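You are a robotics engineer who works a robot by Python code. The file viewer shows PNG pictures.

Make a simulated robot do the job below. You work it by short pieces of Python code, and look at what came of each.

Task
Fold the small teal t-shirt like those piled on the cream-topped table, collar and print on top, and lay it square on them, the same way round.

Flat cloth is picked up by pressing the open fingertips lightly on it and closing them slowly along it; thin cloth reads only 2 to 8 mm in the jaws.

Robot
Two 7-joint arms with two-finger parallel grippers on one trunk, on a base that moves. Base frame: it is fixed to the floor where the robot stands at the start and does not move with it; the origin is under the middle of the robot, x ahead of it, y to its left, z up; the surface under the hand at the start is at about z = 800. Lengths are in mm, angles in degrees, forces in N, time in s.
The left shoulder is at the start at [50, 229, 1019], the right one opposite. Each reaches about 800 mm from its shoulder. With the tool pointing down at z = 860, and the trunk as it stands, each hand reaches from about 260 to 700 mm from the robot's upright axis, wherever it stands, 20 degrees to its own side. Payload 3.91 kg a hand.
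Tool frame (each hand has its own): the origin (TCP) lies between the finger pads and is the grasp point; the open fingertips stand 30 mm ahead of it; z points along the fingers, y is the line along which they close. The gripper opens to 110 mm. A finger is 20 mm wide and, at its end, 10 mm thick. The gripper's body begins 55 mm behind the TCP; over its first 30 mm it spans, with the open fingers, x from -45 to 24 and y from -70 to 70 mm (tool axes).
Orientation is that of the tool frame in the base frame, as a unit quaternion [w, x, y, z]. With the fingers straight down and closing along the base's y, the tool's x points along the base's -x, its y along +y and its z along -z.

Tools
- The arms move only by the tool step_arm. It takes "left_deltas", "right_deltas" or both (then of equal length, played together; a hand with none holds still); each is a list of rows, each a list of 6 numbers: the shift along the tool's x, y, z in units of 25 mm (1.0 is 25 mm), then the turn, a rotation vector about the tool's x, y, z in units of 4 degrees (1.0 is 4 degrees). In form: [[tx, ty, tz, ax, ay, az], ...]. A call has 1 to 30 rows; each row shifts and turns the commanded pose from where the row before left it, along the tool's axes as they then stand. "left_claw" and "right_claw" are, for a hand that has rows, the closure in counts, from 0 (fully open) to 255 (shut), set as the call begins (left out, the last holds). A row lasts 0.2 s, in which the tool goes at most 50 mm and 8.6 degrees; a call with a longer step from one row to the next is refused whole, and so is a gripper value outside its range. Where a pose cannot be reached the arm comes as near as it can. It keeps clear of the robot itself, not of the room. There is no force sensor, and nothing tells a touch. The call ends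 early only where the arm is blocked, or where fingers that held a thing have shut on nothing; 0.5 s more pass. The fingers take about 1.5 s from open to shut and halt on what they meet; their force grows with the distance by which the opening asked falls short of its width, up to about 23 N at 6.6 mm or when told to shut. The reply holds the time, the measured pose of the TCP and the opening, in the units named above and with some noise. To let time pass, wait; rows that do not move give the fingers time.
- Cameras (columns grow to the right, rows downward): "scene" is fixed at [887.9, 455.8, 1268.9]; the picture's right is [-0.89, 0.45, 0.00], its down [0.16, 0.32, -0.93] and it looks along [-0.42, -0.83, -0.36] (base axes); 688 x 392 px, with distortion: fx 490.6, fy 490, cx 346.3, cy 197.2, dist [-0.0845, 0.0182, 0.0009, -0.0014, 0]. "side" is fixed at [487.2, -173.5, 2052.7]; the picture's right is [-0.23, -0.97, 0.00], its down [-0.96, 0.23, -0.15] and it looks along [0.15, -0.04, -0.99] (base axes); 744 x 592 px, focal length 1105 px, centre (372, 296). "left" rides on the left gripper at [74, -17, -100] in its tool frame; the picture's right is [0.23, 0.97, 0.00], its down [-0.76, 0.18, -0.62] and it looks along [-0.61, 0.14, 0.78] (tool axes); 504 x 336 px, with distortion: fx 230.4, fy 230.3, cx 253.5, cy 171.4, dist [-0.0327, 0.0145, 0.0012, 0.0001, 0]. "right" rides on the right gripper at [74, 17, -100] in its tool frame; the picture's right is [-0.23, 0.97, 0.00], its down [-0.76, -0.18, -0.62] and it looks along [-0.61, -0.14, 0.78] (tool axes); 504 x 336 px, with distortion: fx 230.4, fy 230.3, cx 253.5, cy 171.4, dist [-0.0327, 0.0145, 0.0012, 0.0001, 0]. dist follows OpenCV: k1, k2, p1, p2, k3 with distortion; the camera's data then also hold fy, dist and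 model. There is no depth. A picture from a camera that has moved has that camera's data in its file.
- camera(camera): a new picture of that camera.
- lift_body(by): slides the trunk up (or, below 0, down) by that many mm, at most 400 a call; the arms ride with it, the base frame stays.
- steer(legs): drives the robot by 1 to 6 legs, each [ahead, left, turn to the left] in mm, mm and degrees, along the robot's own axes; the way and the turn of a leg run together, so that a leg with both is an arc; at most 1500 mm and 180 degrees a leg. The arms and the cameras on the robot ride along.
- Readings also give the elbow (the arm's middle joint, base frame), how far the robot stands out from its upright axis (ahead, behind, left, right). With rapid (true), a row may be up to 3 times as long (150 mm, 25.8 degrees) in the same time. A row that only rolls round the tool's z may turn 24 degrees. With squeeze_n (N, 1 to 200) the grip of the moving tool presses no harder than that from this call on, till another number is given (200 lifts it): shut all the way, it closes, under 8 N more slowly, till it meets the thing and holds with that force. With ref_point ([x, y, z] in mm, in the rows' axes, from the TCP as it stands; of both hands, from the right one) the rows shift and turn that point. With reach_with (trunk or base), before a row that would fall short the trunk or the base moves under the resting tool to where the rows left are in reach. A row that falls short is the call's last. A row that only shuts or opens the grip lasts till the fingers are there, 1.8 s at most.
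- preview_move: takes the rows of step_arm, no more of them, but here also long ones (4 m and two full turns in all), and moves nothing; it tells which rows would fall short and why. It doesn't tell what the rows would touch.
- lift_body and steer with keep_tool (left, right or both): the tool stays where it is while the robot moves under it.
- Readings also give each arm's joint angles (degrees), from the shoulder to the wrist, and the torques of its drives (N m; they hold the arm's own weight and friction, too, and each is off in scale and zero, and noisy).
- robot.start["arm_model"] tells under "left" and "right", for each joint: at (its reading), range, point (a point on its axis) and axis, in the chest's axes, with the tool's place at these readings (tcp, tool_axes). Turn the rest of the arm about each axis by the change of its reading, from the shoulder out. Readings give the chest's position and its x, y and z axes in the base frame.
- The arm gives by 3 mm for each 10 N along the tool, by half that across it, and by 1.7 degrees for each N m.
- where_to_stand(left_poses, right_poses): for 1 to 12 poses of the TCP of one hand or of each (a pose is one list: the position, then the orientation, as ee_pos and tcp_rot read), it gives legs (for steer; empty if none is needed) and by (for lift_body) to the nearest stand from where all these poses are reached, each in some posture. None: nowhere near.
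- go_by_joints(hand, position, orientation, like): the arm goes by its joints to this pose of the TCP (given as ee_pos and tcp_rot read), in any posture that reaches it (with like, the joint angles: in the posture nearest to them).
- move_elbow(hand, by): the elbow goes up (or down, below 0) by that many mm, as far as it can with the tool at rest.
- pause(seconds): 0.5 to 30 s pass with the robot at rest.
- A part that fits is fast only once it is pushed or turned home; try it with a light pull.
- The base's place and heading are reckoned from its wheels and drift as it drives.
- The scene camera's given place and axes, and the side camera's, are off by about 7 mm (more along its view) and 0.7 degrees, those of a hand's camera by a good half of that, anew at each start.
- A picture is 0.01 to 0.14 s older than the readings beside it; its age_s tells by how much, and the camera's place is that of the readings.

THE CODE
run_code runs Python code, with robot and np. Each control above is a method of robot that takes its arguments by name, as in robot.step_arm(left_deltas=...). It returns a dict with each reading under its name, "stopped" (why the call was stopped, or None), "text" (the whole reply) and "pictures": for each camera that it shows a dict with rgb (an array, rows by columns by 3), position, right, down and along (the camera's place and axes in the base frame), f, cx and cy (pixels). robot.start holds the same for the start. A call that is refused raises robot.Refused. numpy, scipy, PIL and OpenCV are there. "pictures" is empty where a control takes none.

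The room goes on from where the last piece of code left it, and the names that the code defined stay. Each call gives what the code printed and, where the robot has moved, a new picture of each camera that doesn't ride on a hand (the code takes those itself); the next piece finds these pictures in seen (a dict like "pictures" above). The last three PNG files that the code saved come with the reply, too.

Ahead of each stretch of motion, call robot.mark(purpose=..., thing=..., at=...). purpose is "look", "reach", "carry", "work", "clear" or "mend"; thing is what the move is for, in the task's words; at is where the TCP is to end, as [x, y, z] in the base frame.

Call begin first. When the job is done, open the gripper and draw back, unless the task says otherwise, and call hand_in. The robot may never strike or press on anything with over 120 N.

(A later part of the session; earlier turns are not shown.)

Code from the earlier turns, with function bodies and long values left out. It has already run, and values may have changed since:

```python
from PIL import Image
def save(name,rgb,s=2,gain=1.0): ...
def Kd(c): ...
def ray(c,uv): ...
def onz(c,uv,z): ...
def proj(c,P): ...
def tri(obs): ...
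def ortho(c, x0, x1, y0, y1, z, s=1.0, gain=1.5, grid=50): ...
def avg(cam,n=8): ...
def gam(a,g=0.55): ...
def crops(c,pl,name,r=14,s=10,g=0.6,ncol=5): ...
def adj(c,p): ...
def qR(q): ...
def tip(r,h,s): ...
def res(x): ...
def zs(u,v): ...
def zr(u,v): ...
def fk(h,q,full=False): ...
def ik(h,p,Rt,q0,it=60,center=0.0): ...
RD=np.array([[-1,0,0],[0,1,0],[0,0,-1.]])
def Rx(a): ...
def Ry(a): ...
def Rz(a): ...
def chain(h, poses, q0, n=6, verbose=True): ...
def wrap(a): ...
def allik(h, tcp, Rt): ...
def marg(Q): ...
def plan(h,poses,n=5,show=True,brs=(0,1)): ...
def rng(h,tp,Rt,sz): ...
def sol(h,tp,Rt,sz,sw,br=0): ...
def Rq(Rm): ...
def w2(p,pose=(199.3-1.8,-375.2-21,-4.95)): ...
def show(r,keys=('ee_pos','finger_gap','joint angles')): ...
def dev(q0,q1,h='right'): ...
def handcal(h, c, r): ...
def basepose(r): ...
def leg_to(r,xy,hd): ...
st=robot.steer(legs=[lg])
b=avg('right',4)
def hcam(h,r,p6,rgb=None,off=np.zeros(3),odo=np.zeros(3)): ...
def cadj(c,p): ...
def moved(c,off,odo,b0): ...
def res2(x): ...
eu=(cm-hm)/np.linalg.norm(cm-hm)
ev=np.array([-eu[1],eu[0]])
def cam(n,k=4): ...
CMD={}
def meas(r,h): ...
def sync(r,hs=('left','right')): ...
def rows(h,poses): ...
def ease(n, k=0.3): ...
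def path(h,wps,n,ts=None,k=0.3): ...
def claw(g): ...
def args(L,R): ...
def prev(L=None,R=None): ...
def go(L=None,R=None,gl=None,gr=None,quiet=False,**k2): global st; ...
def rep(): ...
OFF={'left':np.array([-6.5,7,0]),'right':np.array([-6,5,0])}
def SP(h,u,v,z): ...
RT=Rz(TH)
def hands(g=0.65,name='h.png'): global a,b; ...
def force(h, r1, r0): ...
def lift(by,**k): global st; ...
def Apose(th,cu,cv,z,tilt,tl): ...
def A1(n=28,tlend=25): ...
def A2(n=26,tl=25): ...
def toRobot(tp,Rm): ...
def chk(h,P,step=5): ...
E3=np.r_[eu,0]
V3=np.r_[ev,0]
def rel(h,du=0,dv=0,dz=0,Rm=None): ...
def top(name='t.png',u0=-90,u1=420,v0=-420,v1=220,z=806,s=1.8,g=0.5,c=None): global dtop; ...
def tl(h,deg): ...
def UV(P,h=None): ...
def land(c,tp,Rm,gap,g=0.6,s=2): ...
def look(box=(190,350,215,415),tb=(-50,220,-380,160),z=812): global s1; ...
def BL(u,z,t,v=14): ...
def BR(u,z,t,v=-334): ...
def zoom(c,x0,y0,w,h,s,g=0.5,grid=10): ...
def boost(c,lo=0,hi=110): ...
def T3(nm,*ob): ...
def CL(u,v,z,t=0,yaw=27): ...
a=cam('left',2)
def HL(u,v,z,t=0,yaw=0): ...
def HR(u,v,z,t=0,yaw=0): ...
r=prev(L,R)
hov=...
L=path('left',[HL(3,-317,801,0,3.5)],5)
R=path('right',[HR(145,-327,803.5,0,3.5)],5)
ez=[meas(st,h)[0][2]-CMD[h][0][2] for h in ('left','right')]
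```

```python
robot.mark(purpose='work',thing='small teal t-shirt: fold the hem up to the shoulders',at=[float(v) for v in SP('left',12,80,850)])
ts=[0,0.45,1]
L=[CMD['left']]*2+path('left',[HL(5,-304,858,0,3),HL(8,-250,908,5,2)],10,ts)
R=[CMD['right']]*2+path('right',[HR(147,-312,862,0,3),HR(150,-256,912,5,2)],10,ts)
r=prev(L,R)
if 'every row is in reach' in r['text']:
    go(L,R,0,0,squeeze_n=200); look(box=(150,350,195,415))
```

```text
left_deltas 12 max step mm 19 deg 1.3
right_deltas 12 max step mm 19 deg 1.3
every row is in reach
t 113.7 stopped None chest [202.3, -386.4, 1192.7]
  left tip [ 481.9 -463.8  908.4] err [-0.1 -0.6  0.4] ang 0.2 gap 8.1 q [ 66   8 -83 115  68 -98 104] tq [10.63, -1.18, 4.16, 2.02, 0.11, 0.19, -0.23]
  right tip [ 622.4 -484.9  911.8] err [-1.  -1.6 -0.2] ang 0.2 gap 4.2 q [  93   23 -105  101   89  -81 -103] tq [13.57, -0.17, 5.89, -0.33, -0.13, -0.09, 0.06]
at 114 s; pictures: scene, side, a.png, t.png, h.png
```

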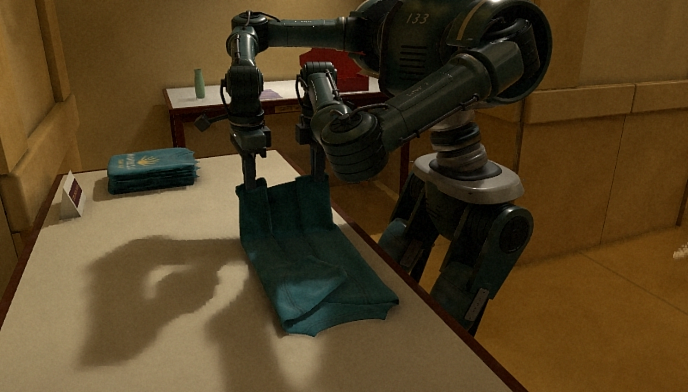

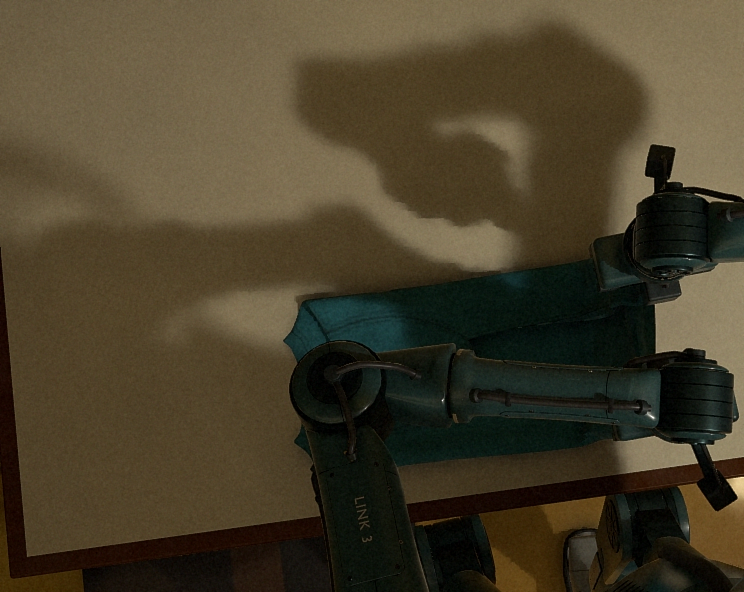

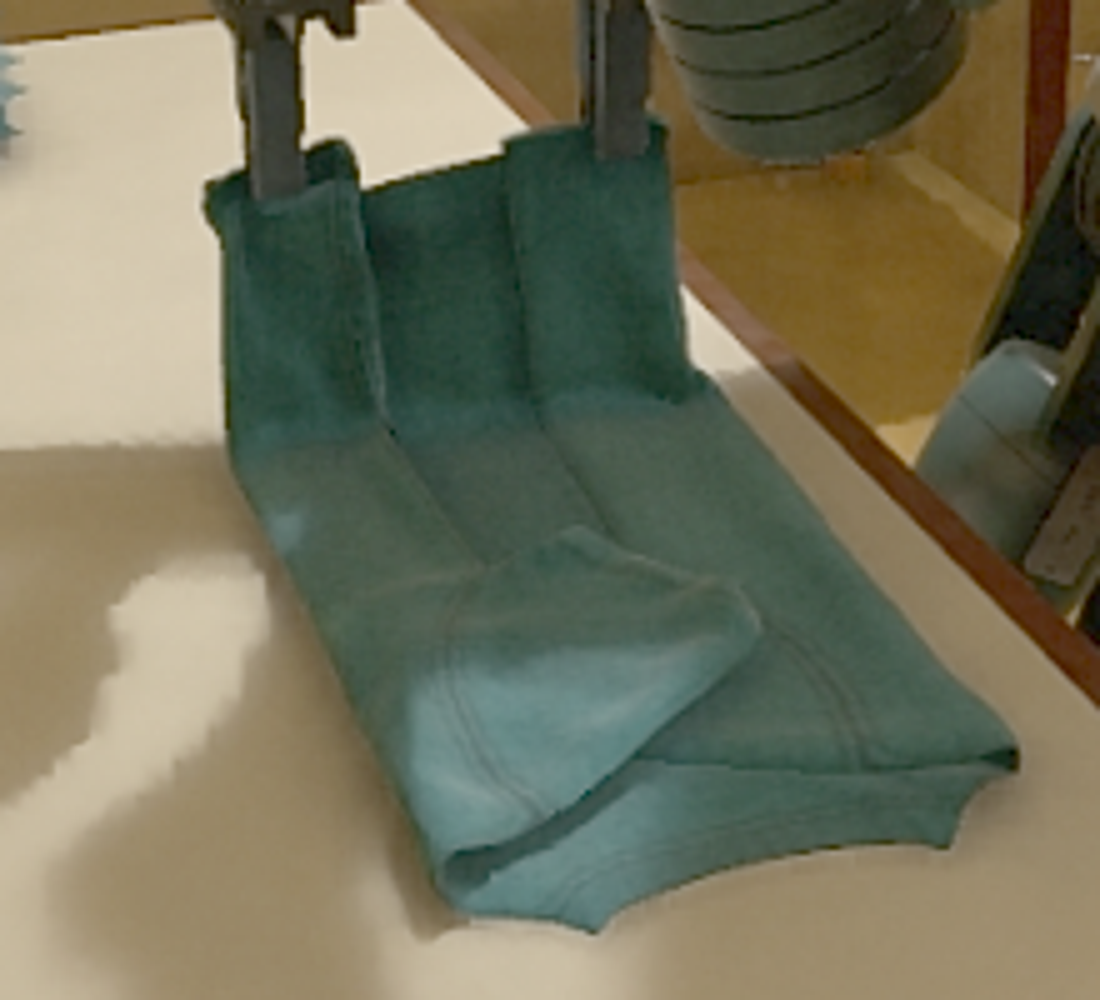

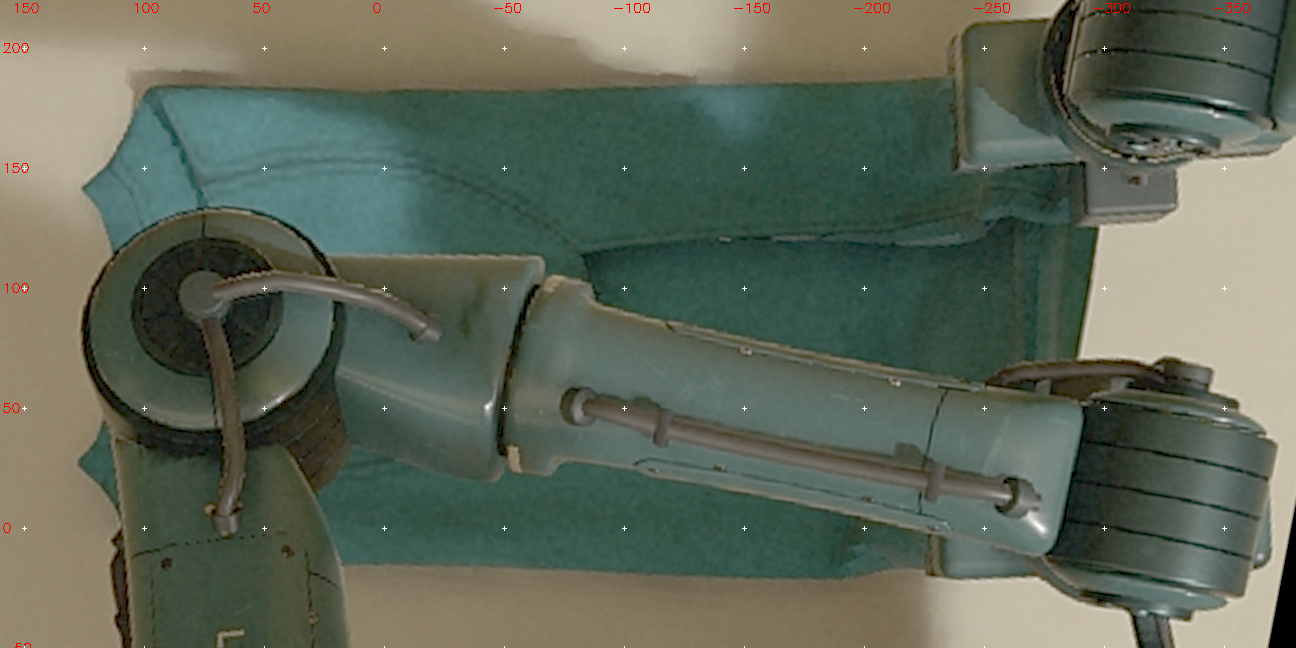

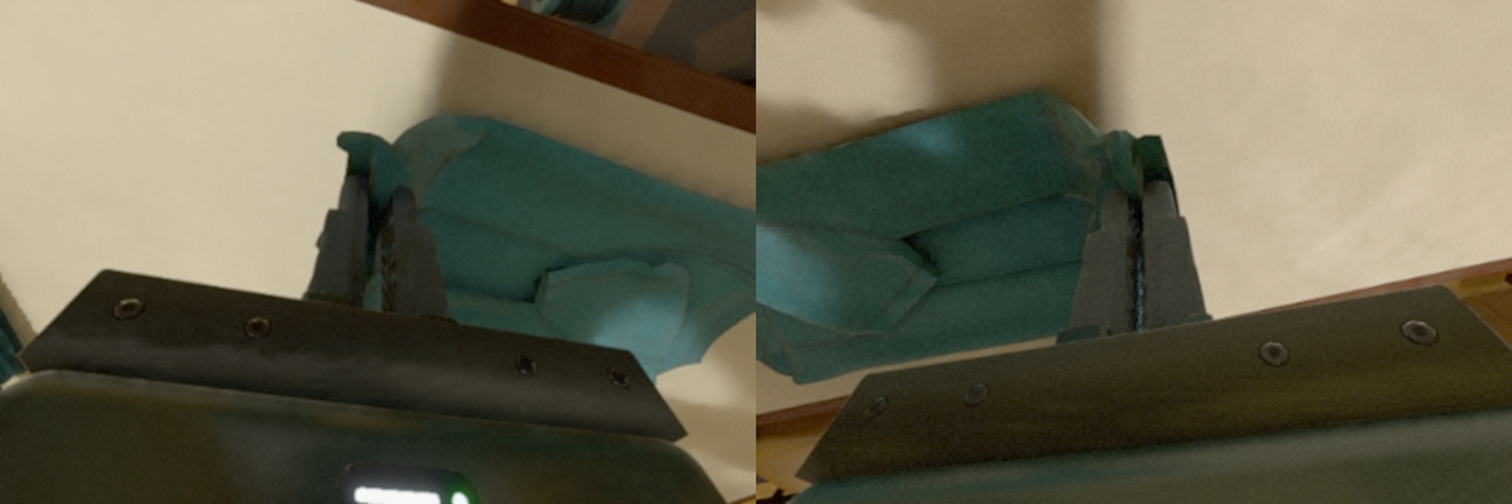

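```python
def drive(du,dv,hd=None):
    global st
    b0=basepose(st); tgt=b0[:2]+eu*du+ev*dv
    lg=leg_to(st,tgt,b0[2] if hd is None else hd); print('leg',lg)
    rel0={h:toRobot(*CMD[h]) for h in CMD}; z0=st['chest position'][2]
    st=robot.steer(legs=[lg]); b1=basepose(st); M=Rz(b1[2])
    for h in CMD: CMD[h]=(M@rel0[h][0]+[b1[0],b1[1],0],M@rel0[h][1])
    print('base',b1,'uv',UV(b1[:2])); rep()
drive(0,232)
look(box=(170,370,195,435),tb=(-70,230,-250,200))
print({h:UV(meas(st,h)[0],h) for h in CMD})
```

```text
leg [5.1849354431808665, 231.94205406620432, 0.0]
base [ 222.3 -163.6   -3.6] uv [[-283.3   32.8]]
t 116.3 stopped None chest [222.3, -163.6, 1192.6]
  left tip [ 502.4 -240.7  907.9] err [ 0.4 -0.4 -0.1] ang 0.3 gap 8.1 q [ 66   8 -83 115  68 -98 104] tq [10.37, -0.81, 4.28, 1.91, 0.24, 0.29, -0.25]
  right tip [ 642.2 -262.1  911.7] err [-1.3 -1.8 -0.3] ang 0.2 gap 4.2 q [  93   23 -105  101   89  -81 -103] tq [13.32, 0.36, 6.23, -0.27, -0.1, -0.12, 0.05]
{'left': array([[  9.4, -26.5]]), 'right': array([[149.9, -33.9]])}
at 117 s; pictures: scene, side, a.png, t.png, h.png
```

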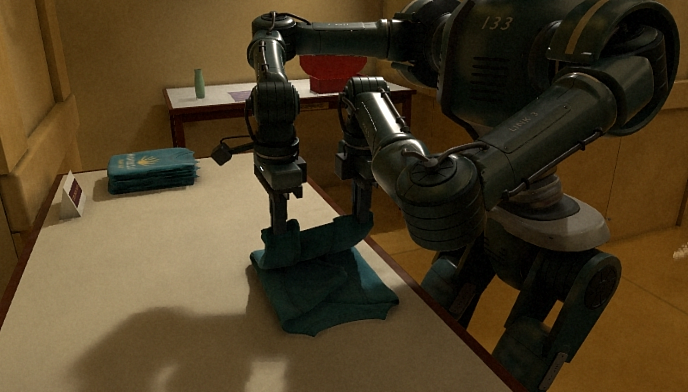

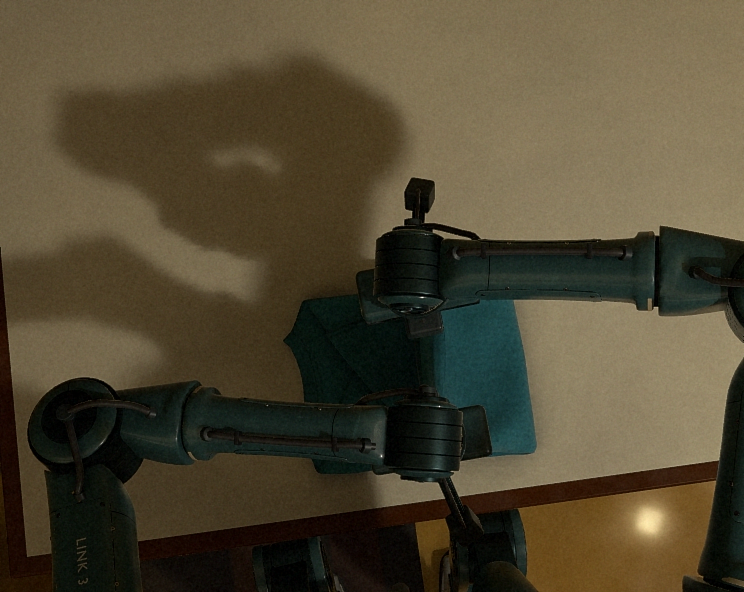

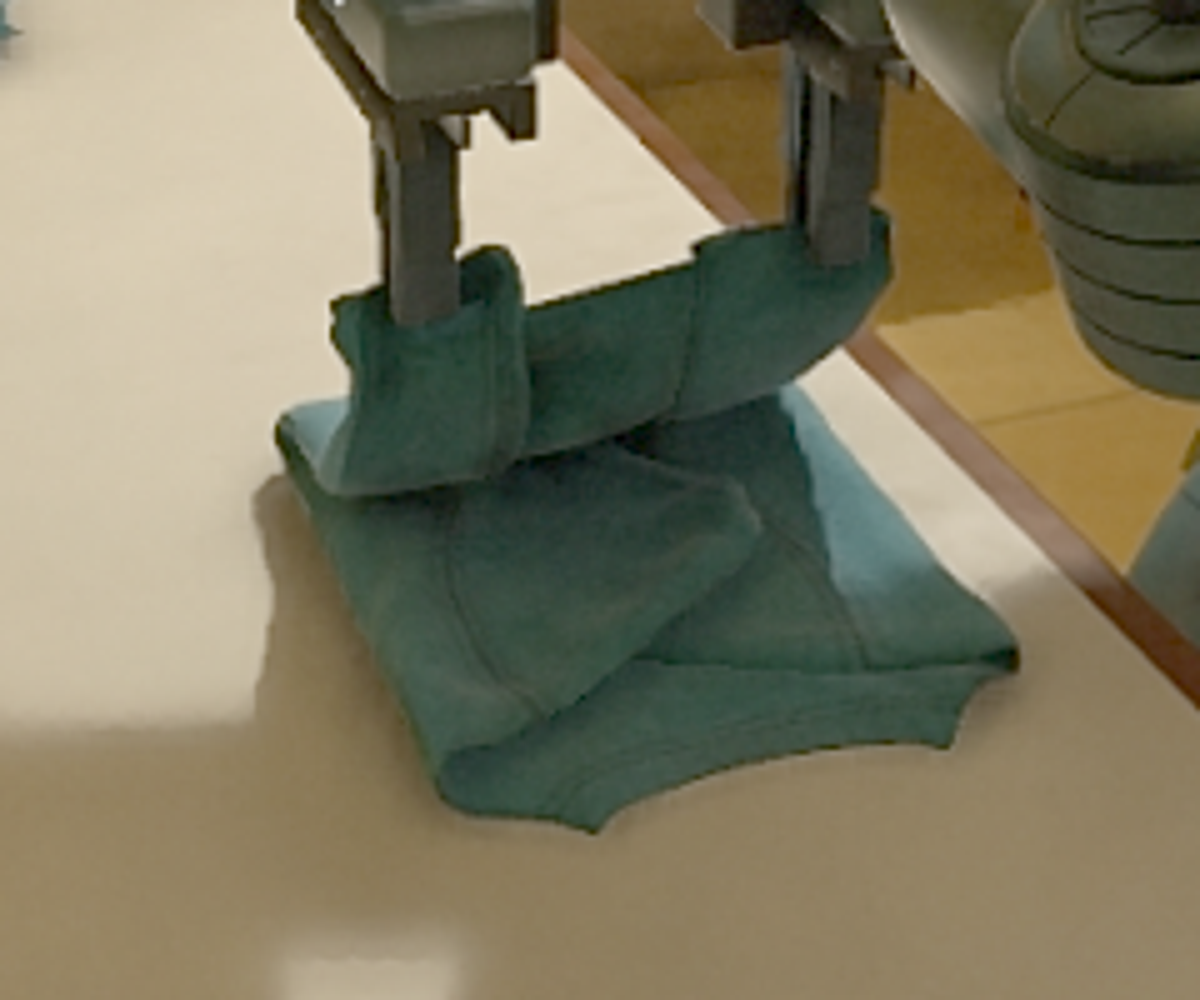

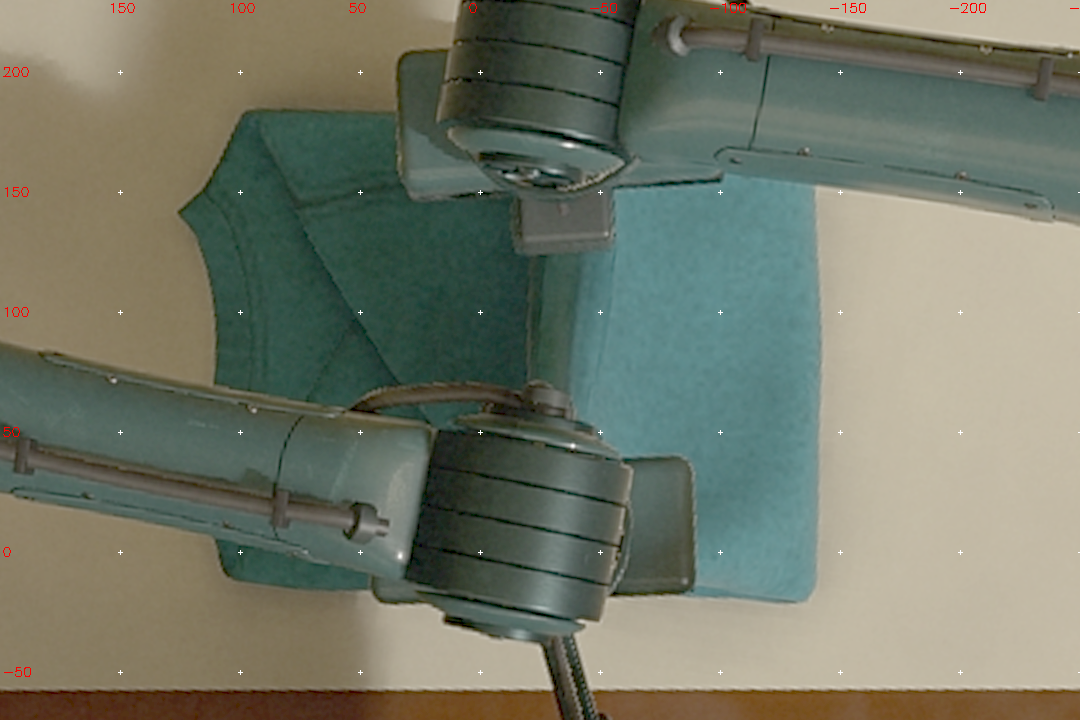

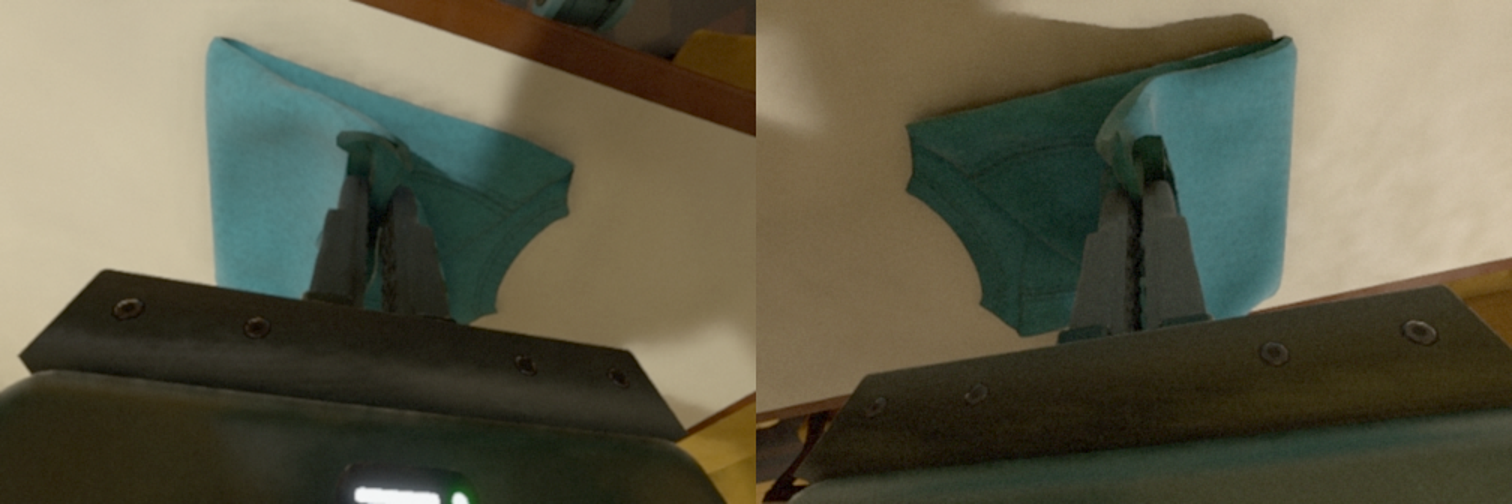

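```python
print('top',UV(onz(dtop,[(283.5,341),(302,300)],804)))
print('left',UV(onz(a,[(379,143),(330,210),(382,109)],804),'left'))
print('right',UV(onz(b,[(100,125),(149,203),(101,84)],804),'right'))
crops(a,{'tipN':(379,143),'tipF':(330,210),'shN':(382,109)},'a.png',ncol=3); crops(b,{'tipF':(100,125),'tipN':(149,203),'shF':(101,84)},'b.png',ncol=3)
print(st['stands out'])
ts=[0,0.55,1]
L=path('left',[HL(11,40,868,12,1),HL(12,84,824,16,0)],10,ts)
R=path('right',[HR(152,35,872,12,1),HR(153,80,829,16,0)],10,ts)
r=prev(L,R); chk('right',R+[HR(153,150,822)],4)
```

```text
top [[141.8 125.9]
 [185.9  99.1]]
left [[ 31.4 119.3]
 [148.2 116.8]
 [ -4.6  99.7]]
right [[145.6 120.4]
 [ 29.1 123.9]
 [182.6  95.9]]
[530.0, 300.0, 310.0, 390.0]
left_deltas 10 max step mm 20 deg 1.8
right_deltas 10 max step mm 20 deg 1.8
every row is in reach
right branch 0 cost 0.5 min margin 16
    0       [  95   21 -108  100   91  -79 -103] sw 104.0 (60.0, 148.0) d 423 elb [ 345 -323 1213]
    4       [  87    7 -105   86   87  -85  -99] sw 100.0 (60.0, 152.0) d 472 elb [ 360 -246 1174]
    8       [  73   -5  -96   69   72  -95 -102] sw 84.0 (48.0, 144.0) d 525 elb [ 343 -183 1101]
    10      [  66   -7  -87   66   66  -86 -105] sw 72.0 (12.0, 136.0) d 534 elb [ 330 -169 1072]
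at 117 s; pictures: scene, side, a.png, b.png
```

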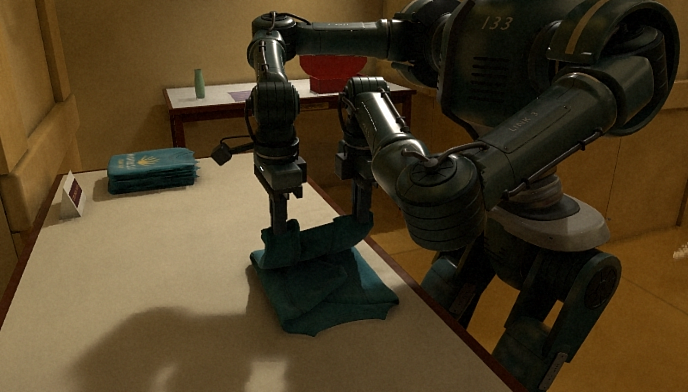

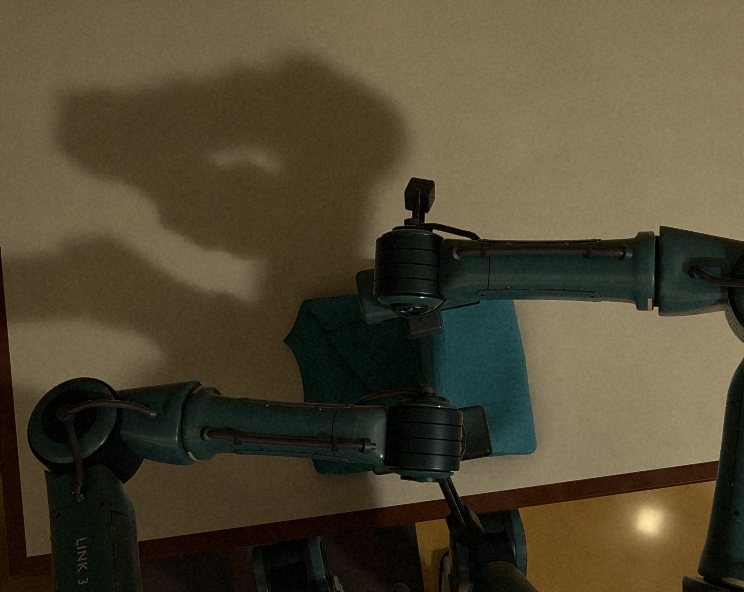

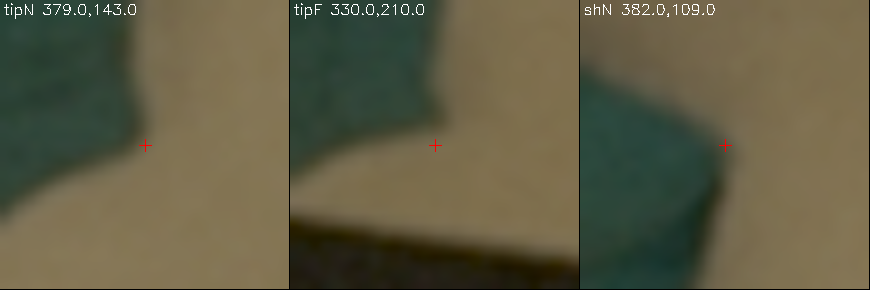

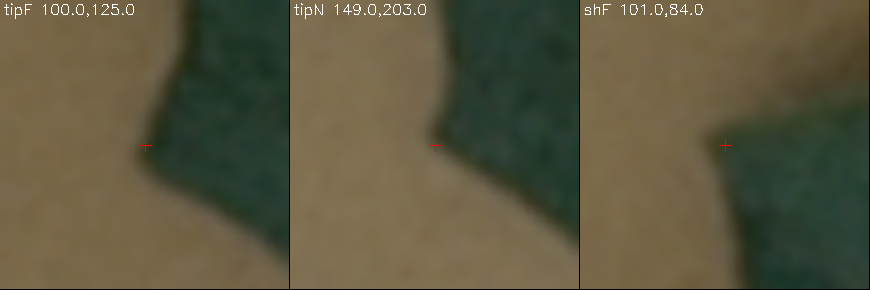

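```python
OFF['left']=OFF['left']+3*E3-6*V3; OFF['right']=OFF['right']+1*E3-3.5*V3
ts=[0,0.55,1]
L=path('left',[HL(9,44,868,12,1),HL(11,86,823,16,0)],11,ts)
R=path('right',[HR(152,37,872,12,1),HR(154,82,828,16,0)],11,ts)
go(L,R); look(box=(200,370,215,435),tb=(-70,230,-200,220))
```

```text
t 120.1 stopped None chest [222.0, -164.9, 1193.2]
  left tip [ 515.5 -136.1  822.7] err [-0.6 -1.1 -0.3] ang 0.4 gap 7.8 q [ 53  39 -86 126  57 -75  84] tq [8.21, 2.45, 3.36, 3.48, 0.33, 0.32, -0.25]
  right tip [ 655.4 -151.7  827.9] err [-1.6 -1.2 -0.1] ang 0.4 gap 4.2 q [  82   -8 -110   68   86  -85 -101] tq [13.07, -1.02, 5.23, -0.52, -0.19, -0.31, 0.08]
at 120 s; pictures: scene, side, a.png, t.png, h.png
```

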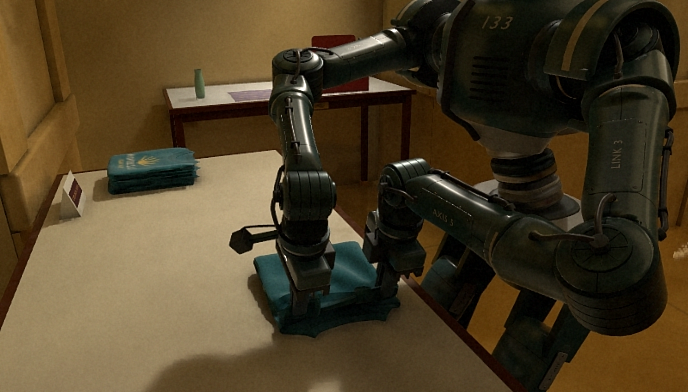

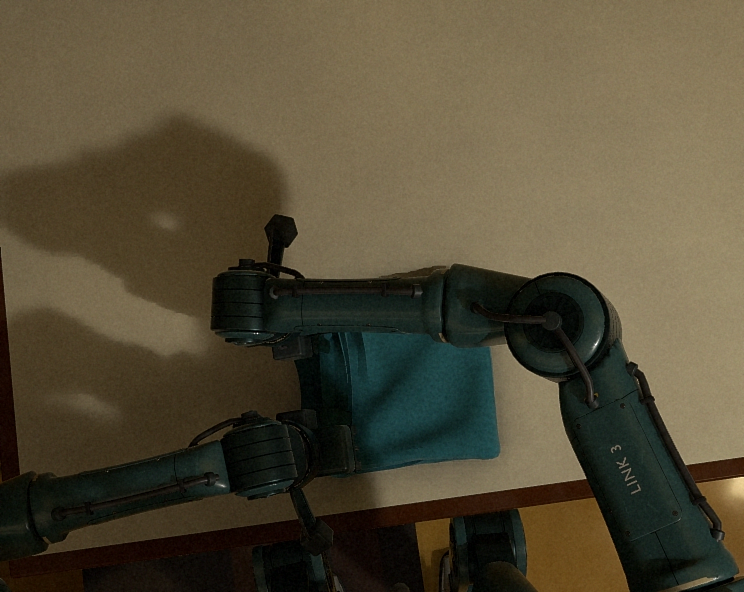

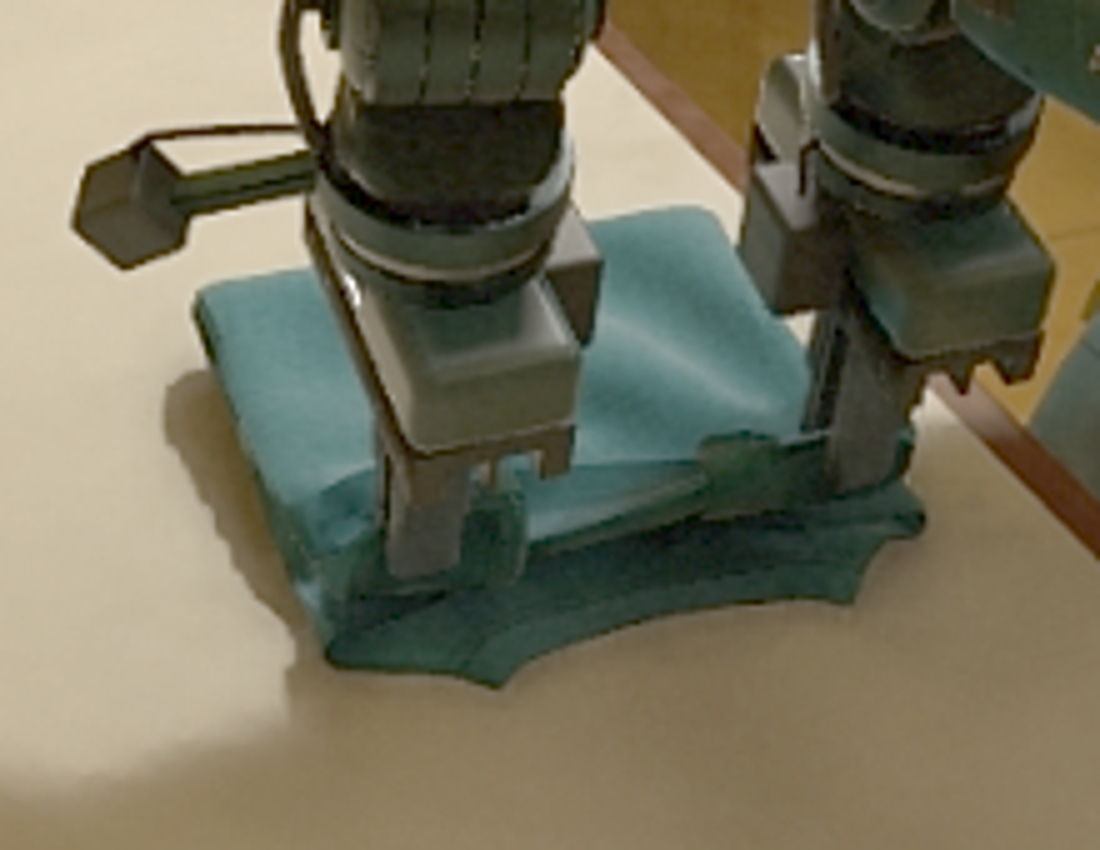

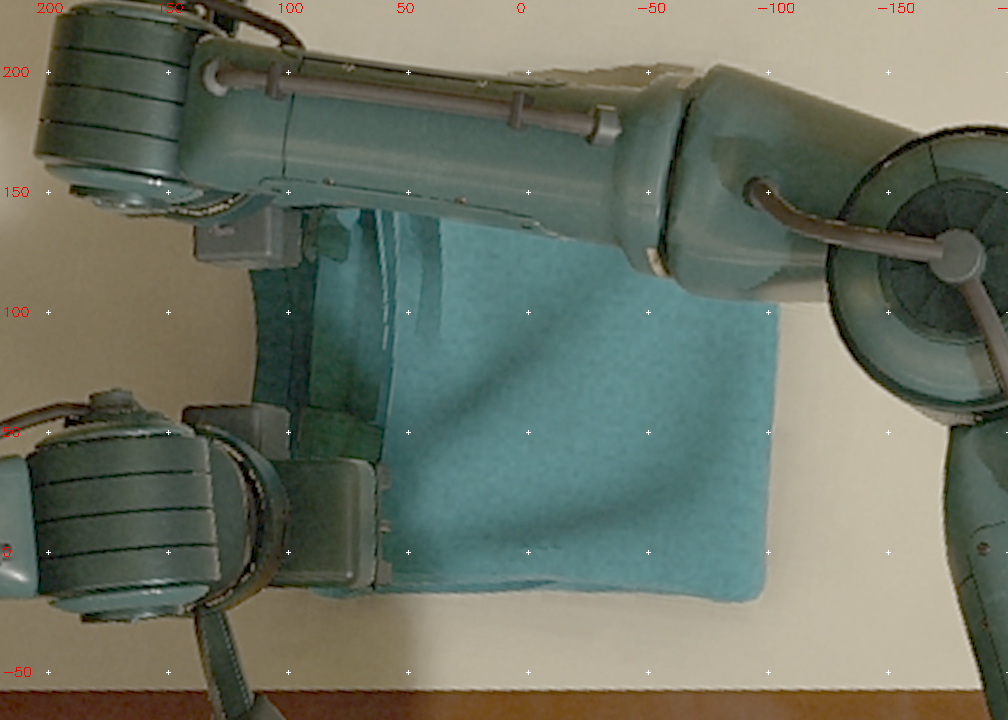

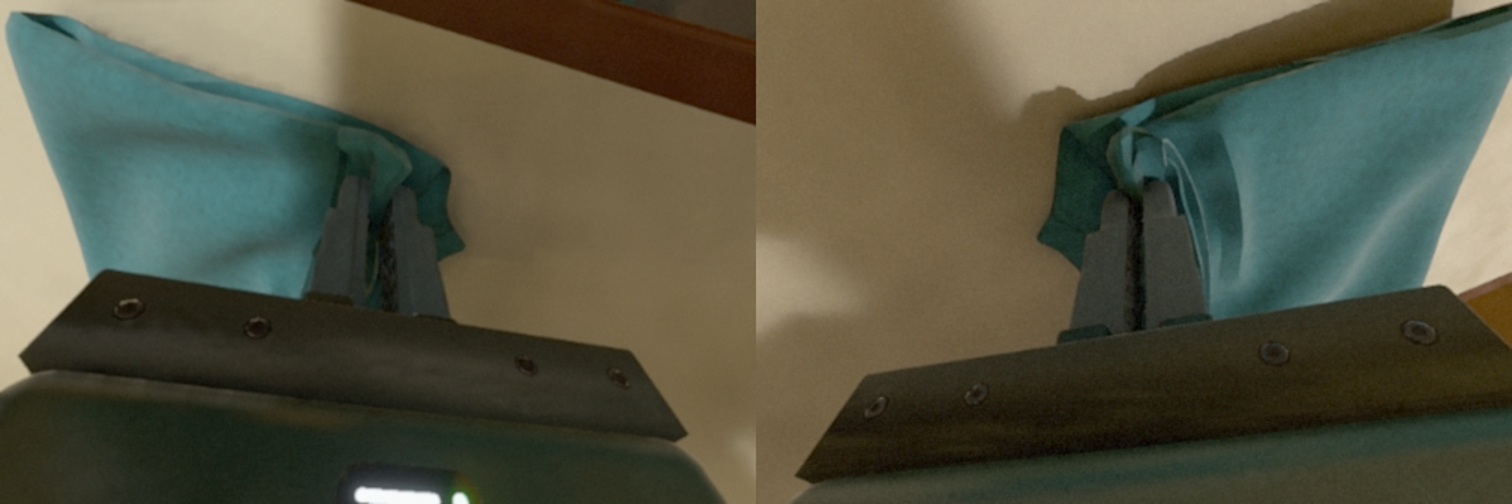

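```python
robot.mark(purpose='work',thing='small teal t-shirt: let go and brush the hem flat',at=[float(v) for v in SP('left',11,165,848)])
L=path('left',[HL(11,85,832,8,0),HL(11,79,834,0,0)],6); R=path('right',[HR(154,81,836,8,0),HR(154,77,838,0,0)],6)
go(L,R,72,72); look(box=(200,370,215,435),tb=(-70,230,-200,220))
```

```text
t 122.0 stopped None chest [222.0, -164.7, 1191.4]
  left tip [ 514.9 -142.6  834. ] err [-0.6 -0.7  0. ] ang 0.6 gap 72.3 q [ 60  25 -90 121  60 -93  94] tq [9.57, 0.9, 3.53, 2.86, 0.15, 0.2, -0.34]
  right tip [ 655.1 -156.8  837.3] err [-1.5 -1.4 -0.7] ang 0.2 gap 72.0 q [  82    6 -105   83   84  -73 -100] tq [13.92, -0.26, 6.02, 0.51, -0.13, 0.05, 0.04]
at 122 s; pictures: scene, side, a.png, t.png, h.png
```

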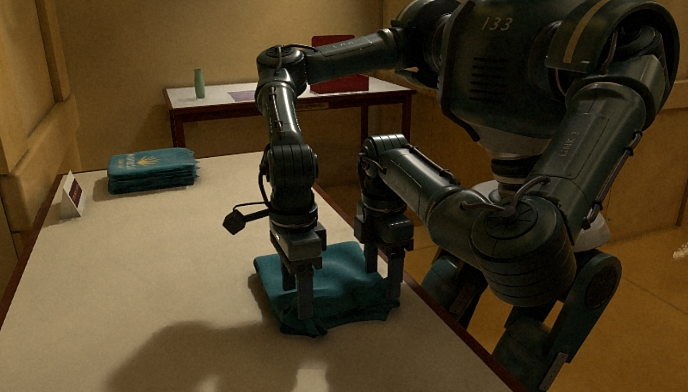

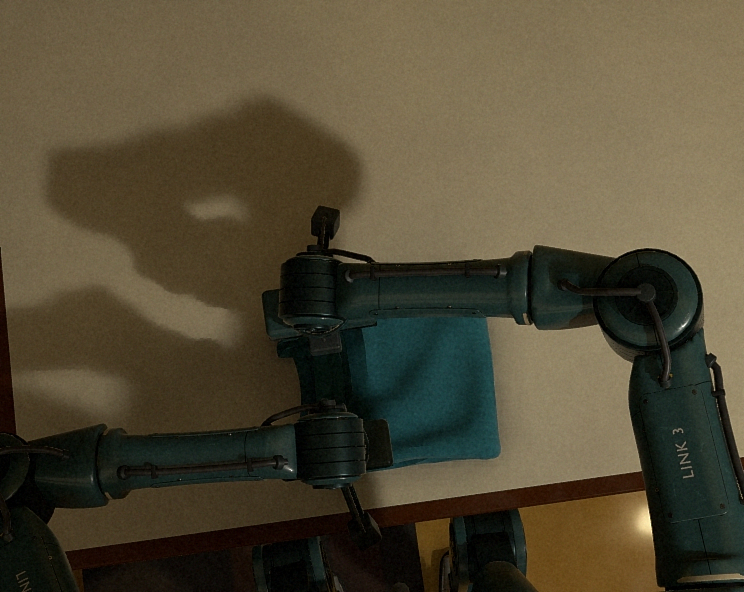

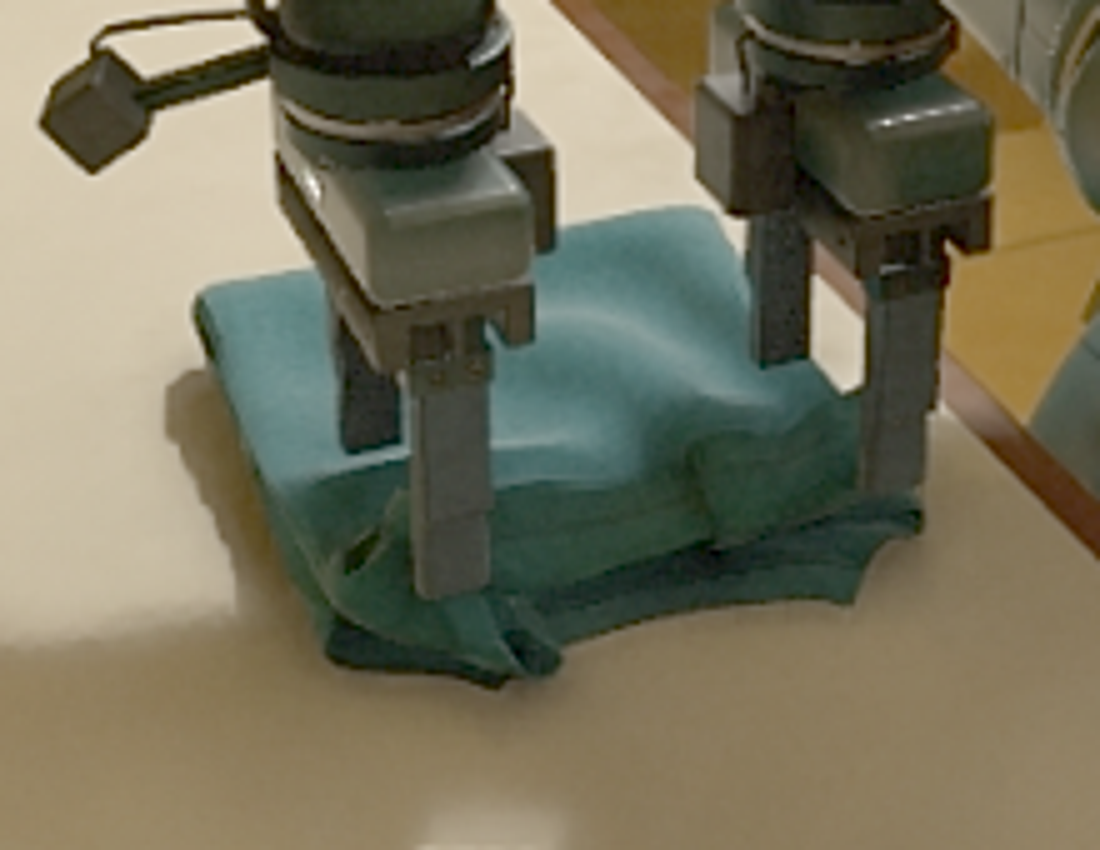

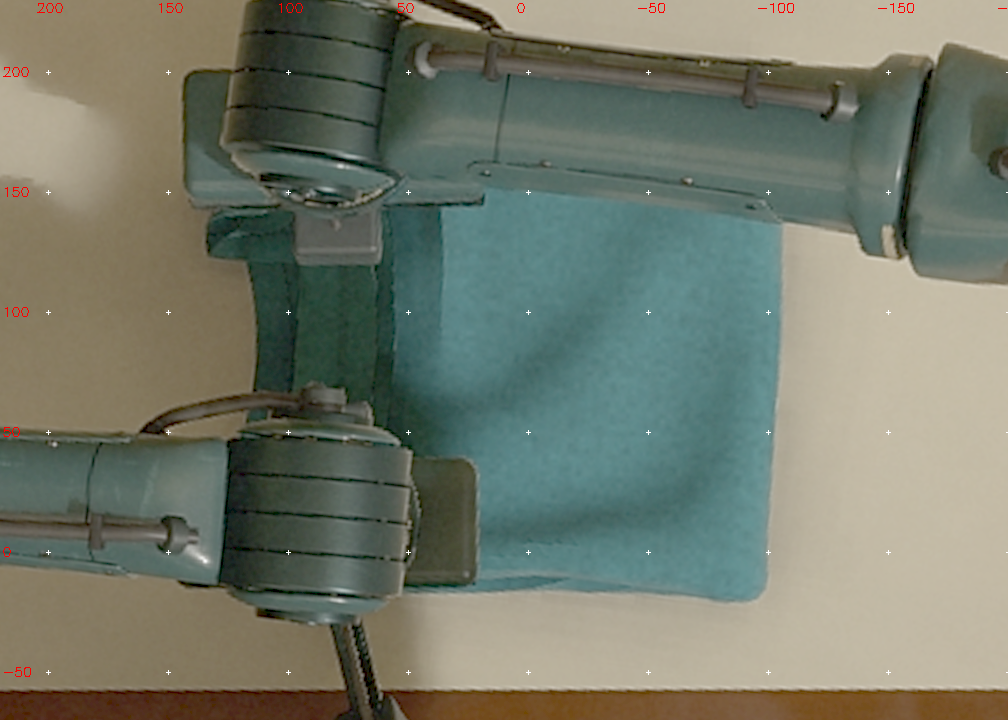

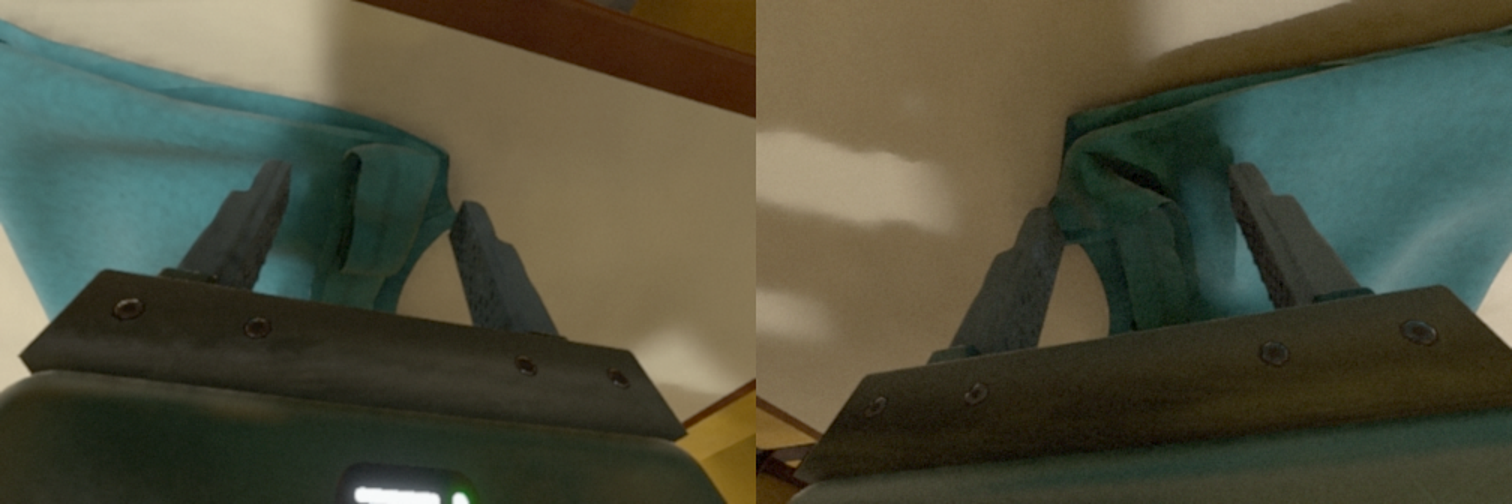

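```python
ts=[0,0.2,0.6,1]
L=path('left',[HL(16,91,818),HL(18,128,816.5),HL(18,168,815)],12,ts); R=path('right',[HR(152,89,823),HR(152,126,821),HR(152,166,819)],12,ts)
r=prev(L,R)
if 'every row is in reach' in r['text']:
    go(L,R); look(box=(200,370,215,435),tb=(-70,230,-200,220))
```

```text
left_deltas 12 max step mm 11 deg 0.0
right_deltas 12 max step mm 11 deg 0.0
every row is in reach
t 125.2 stopped None chest [222.2, -164.7, 1192.6]
  left tip [529.7 -54.4 814.5] err [-0.3 -0.5 -0.5] ang 0.7 gap 72.3 q [ 58  43 -90 126  58 -86  83] tq [9.28, 2.21, 3.22, 2.98, 0.12, 0.04, -0.25]
  right tip [660.2 -68.2 818.3] err [-1.9 -1.6 -0.7] ang 0.1 gap 72.0 q [  78  -11 -104   63   85  -74 -103] tq [13.02, -1.6, 5.17, 0.61, -0.12, 0.07, 0.1]
at 125 s; pictures: scene, side, a.png, t.png, h.png
```

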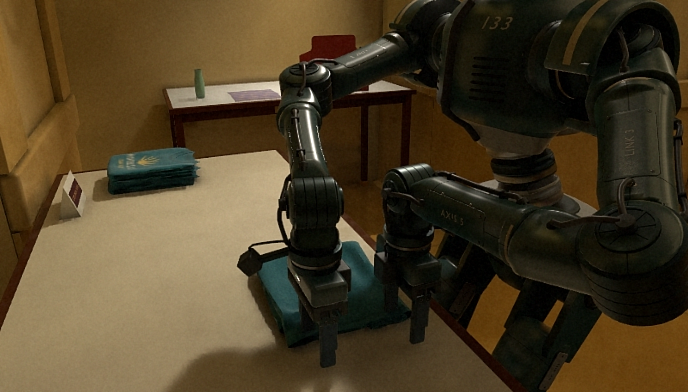

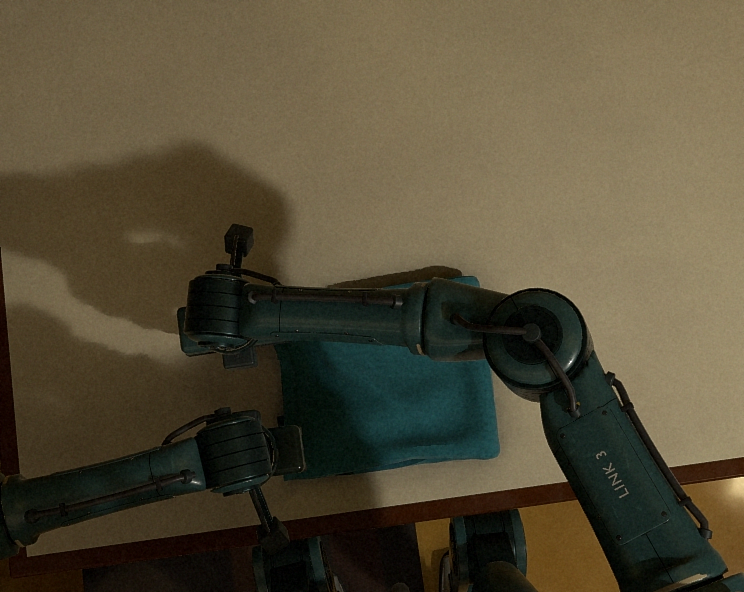

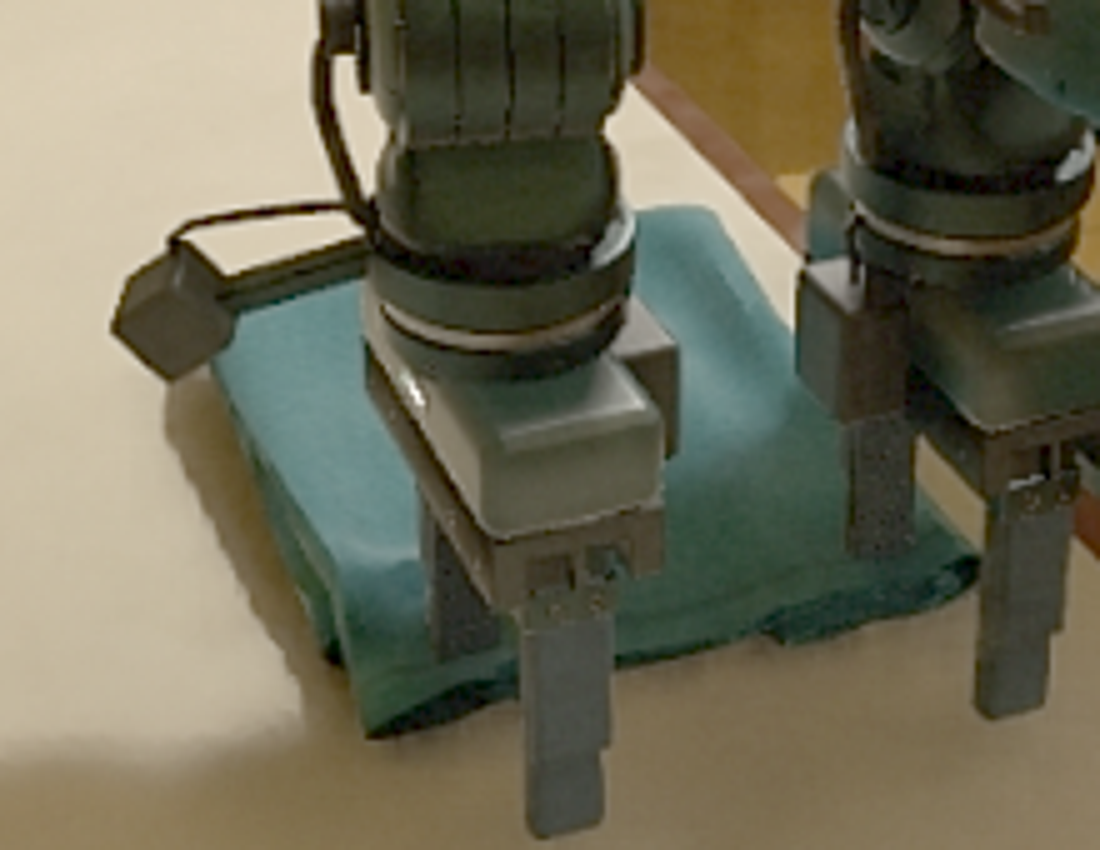

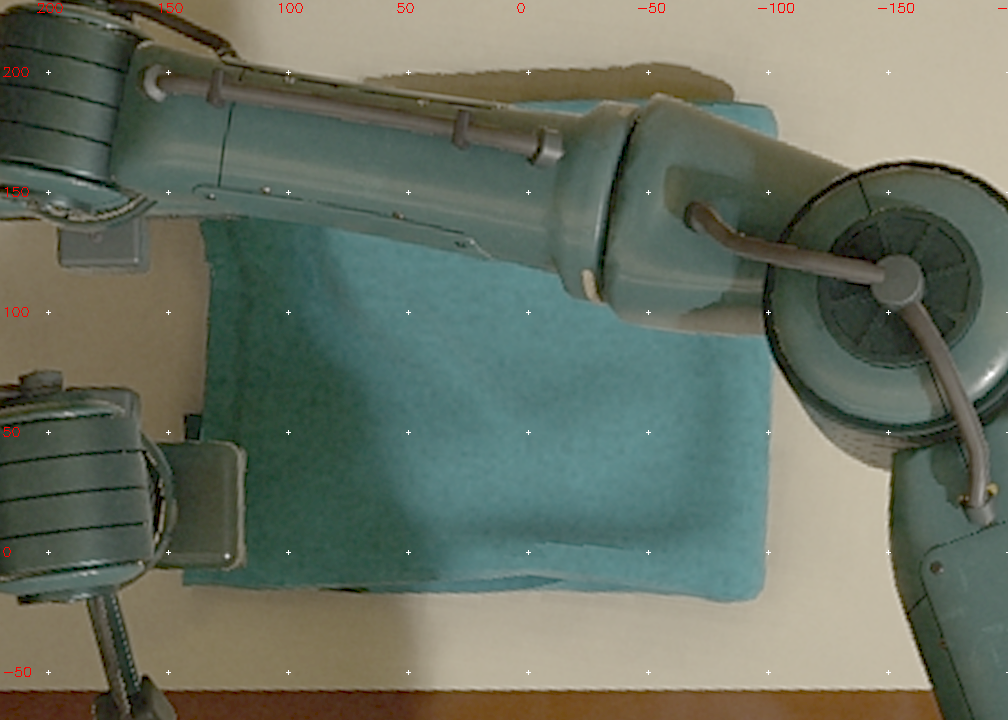

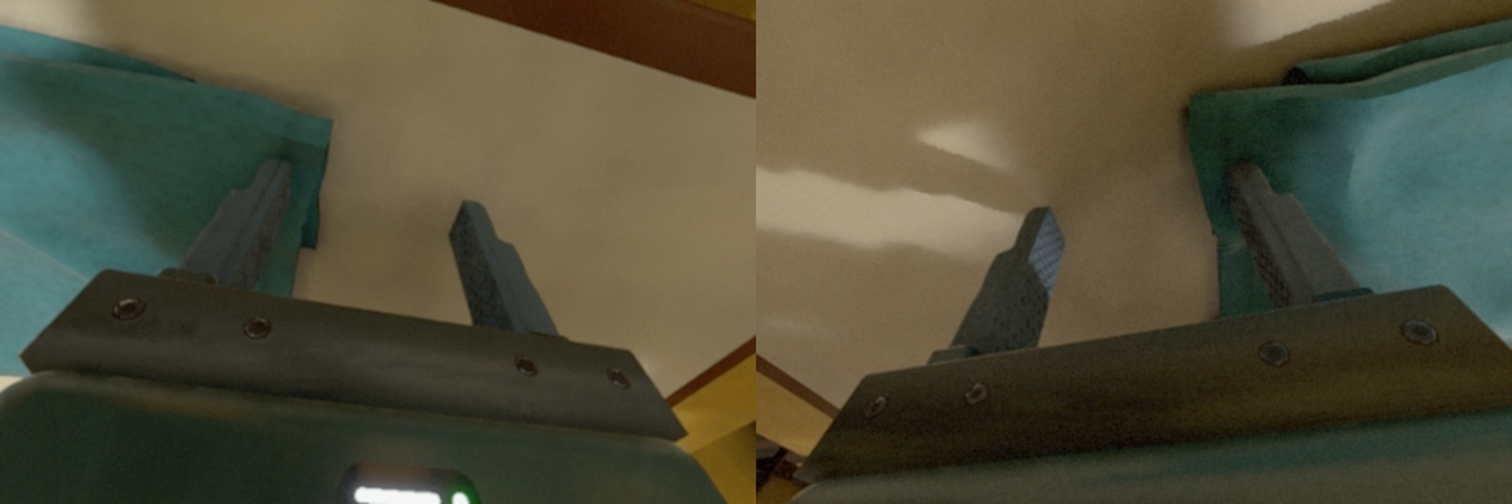

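```python
robot.mark(purpose='reach',thing='folded teal t-shirt, corners of its half fold',at=[float(v) for v in SP('left',5,-84,838)])
ts=[0,0.14,0.55,0.88,1]
L=path('left',[HL(17,168,843),HL(10,45,868),HL(5,-72,862),HL(5,-84,845)],14,ts); R=path('right',[HR(153,166,847),HR(158,40,871),HR(162,-77,865),HR(162,-89,848)],14,ts)
r=prev(L,R)
if 'every row is in reach' in r['text']:
    go(L,R,38,38); look(box=(200,370,215,435),tb=(-70,230,-200,220)); hov=st
```

```text
left_deltas 14 max step mm 41 deg 0.0
right_deltas 14 max step mm 41 deg 0.0
every row is in reach
t 128.5 stopped None chest [222.1, -164.8, 1191.8]
  left tip [ 494.6 -304.9  845.7] err [-1.1 -1.   0.7] ang 0.4 gap 38.2 q [ 62  -6 -90  96  62 -95  99] tq [9.53, -1.98, 4.08, 2.45, 0.06, 0.25, -0.27]
  right tip [ 649.6 -323.1  847. ] err [-0.8 -1.5 -1. ] ang 0.4 gap 38.0 q [  86   34 -108  102   82  -71 -110] tq [12.86, 0.25, 5.91, 0.56, -0.1, -0.02, 0.08]
at 129 s; pictures: scene, side, a.png, t.png, h.png
```

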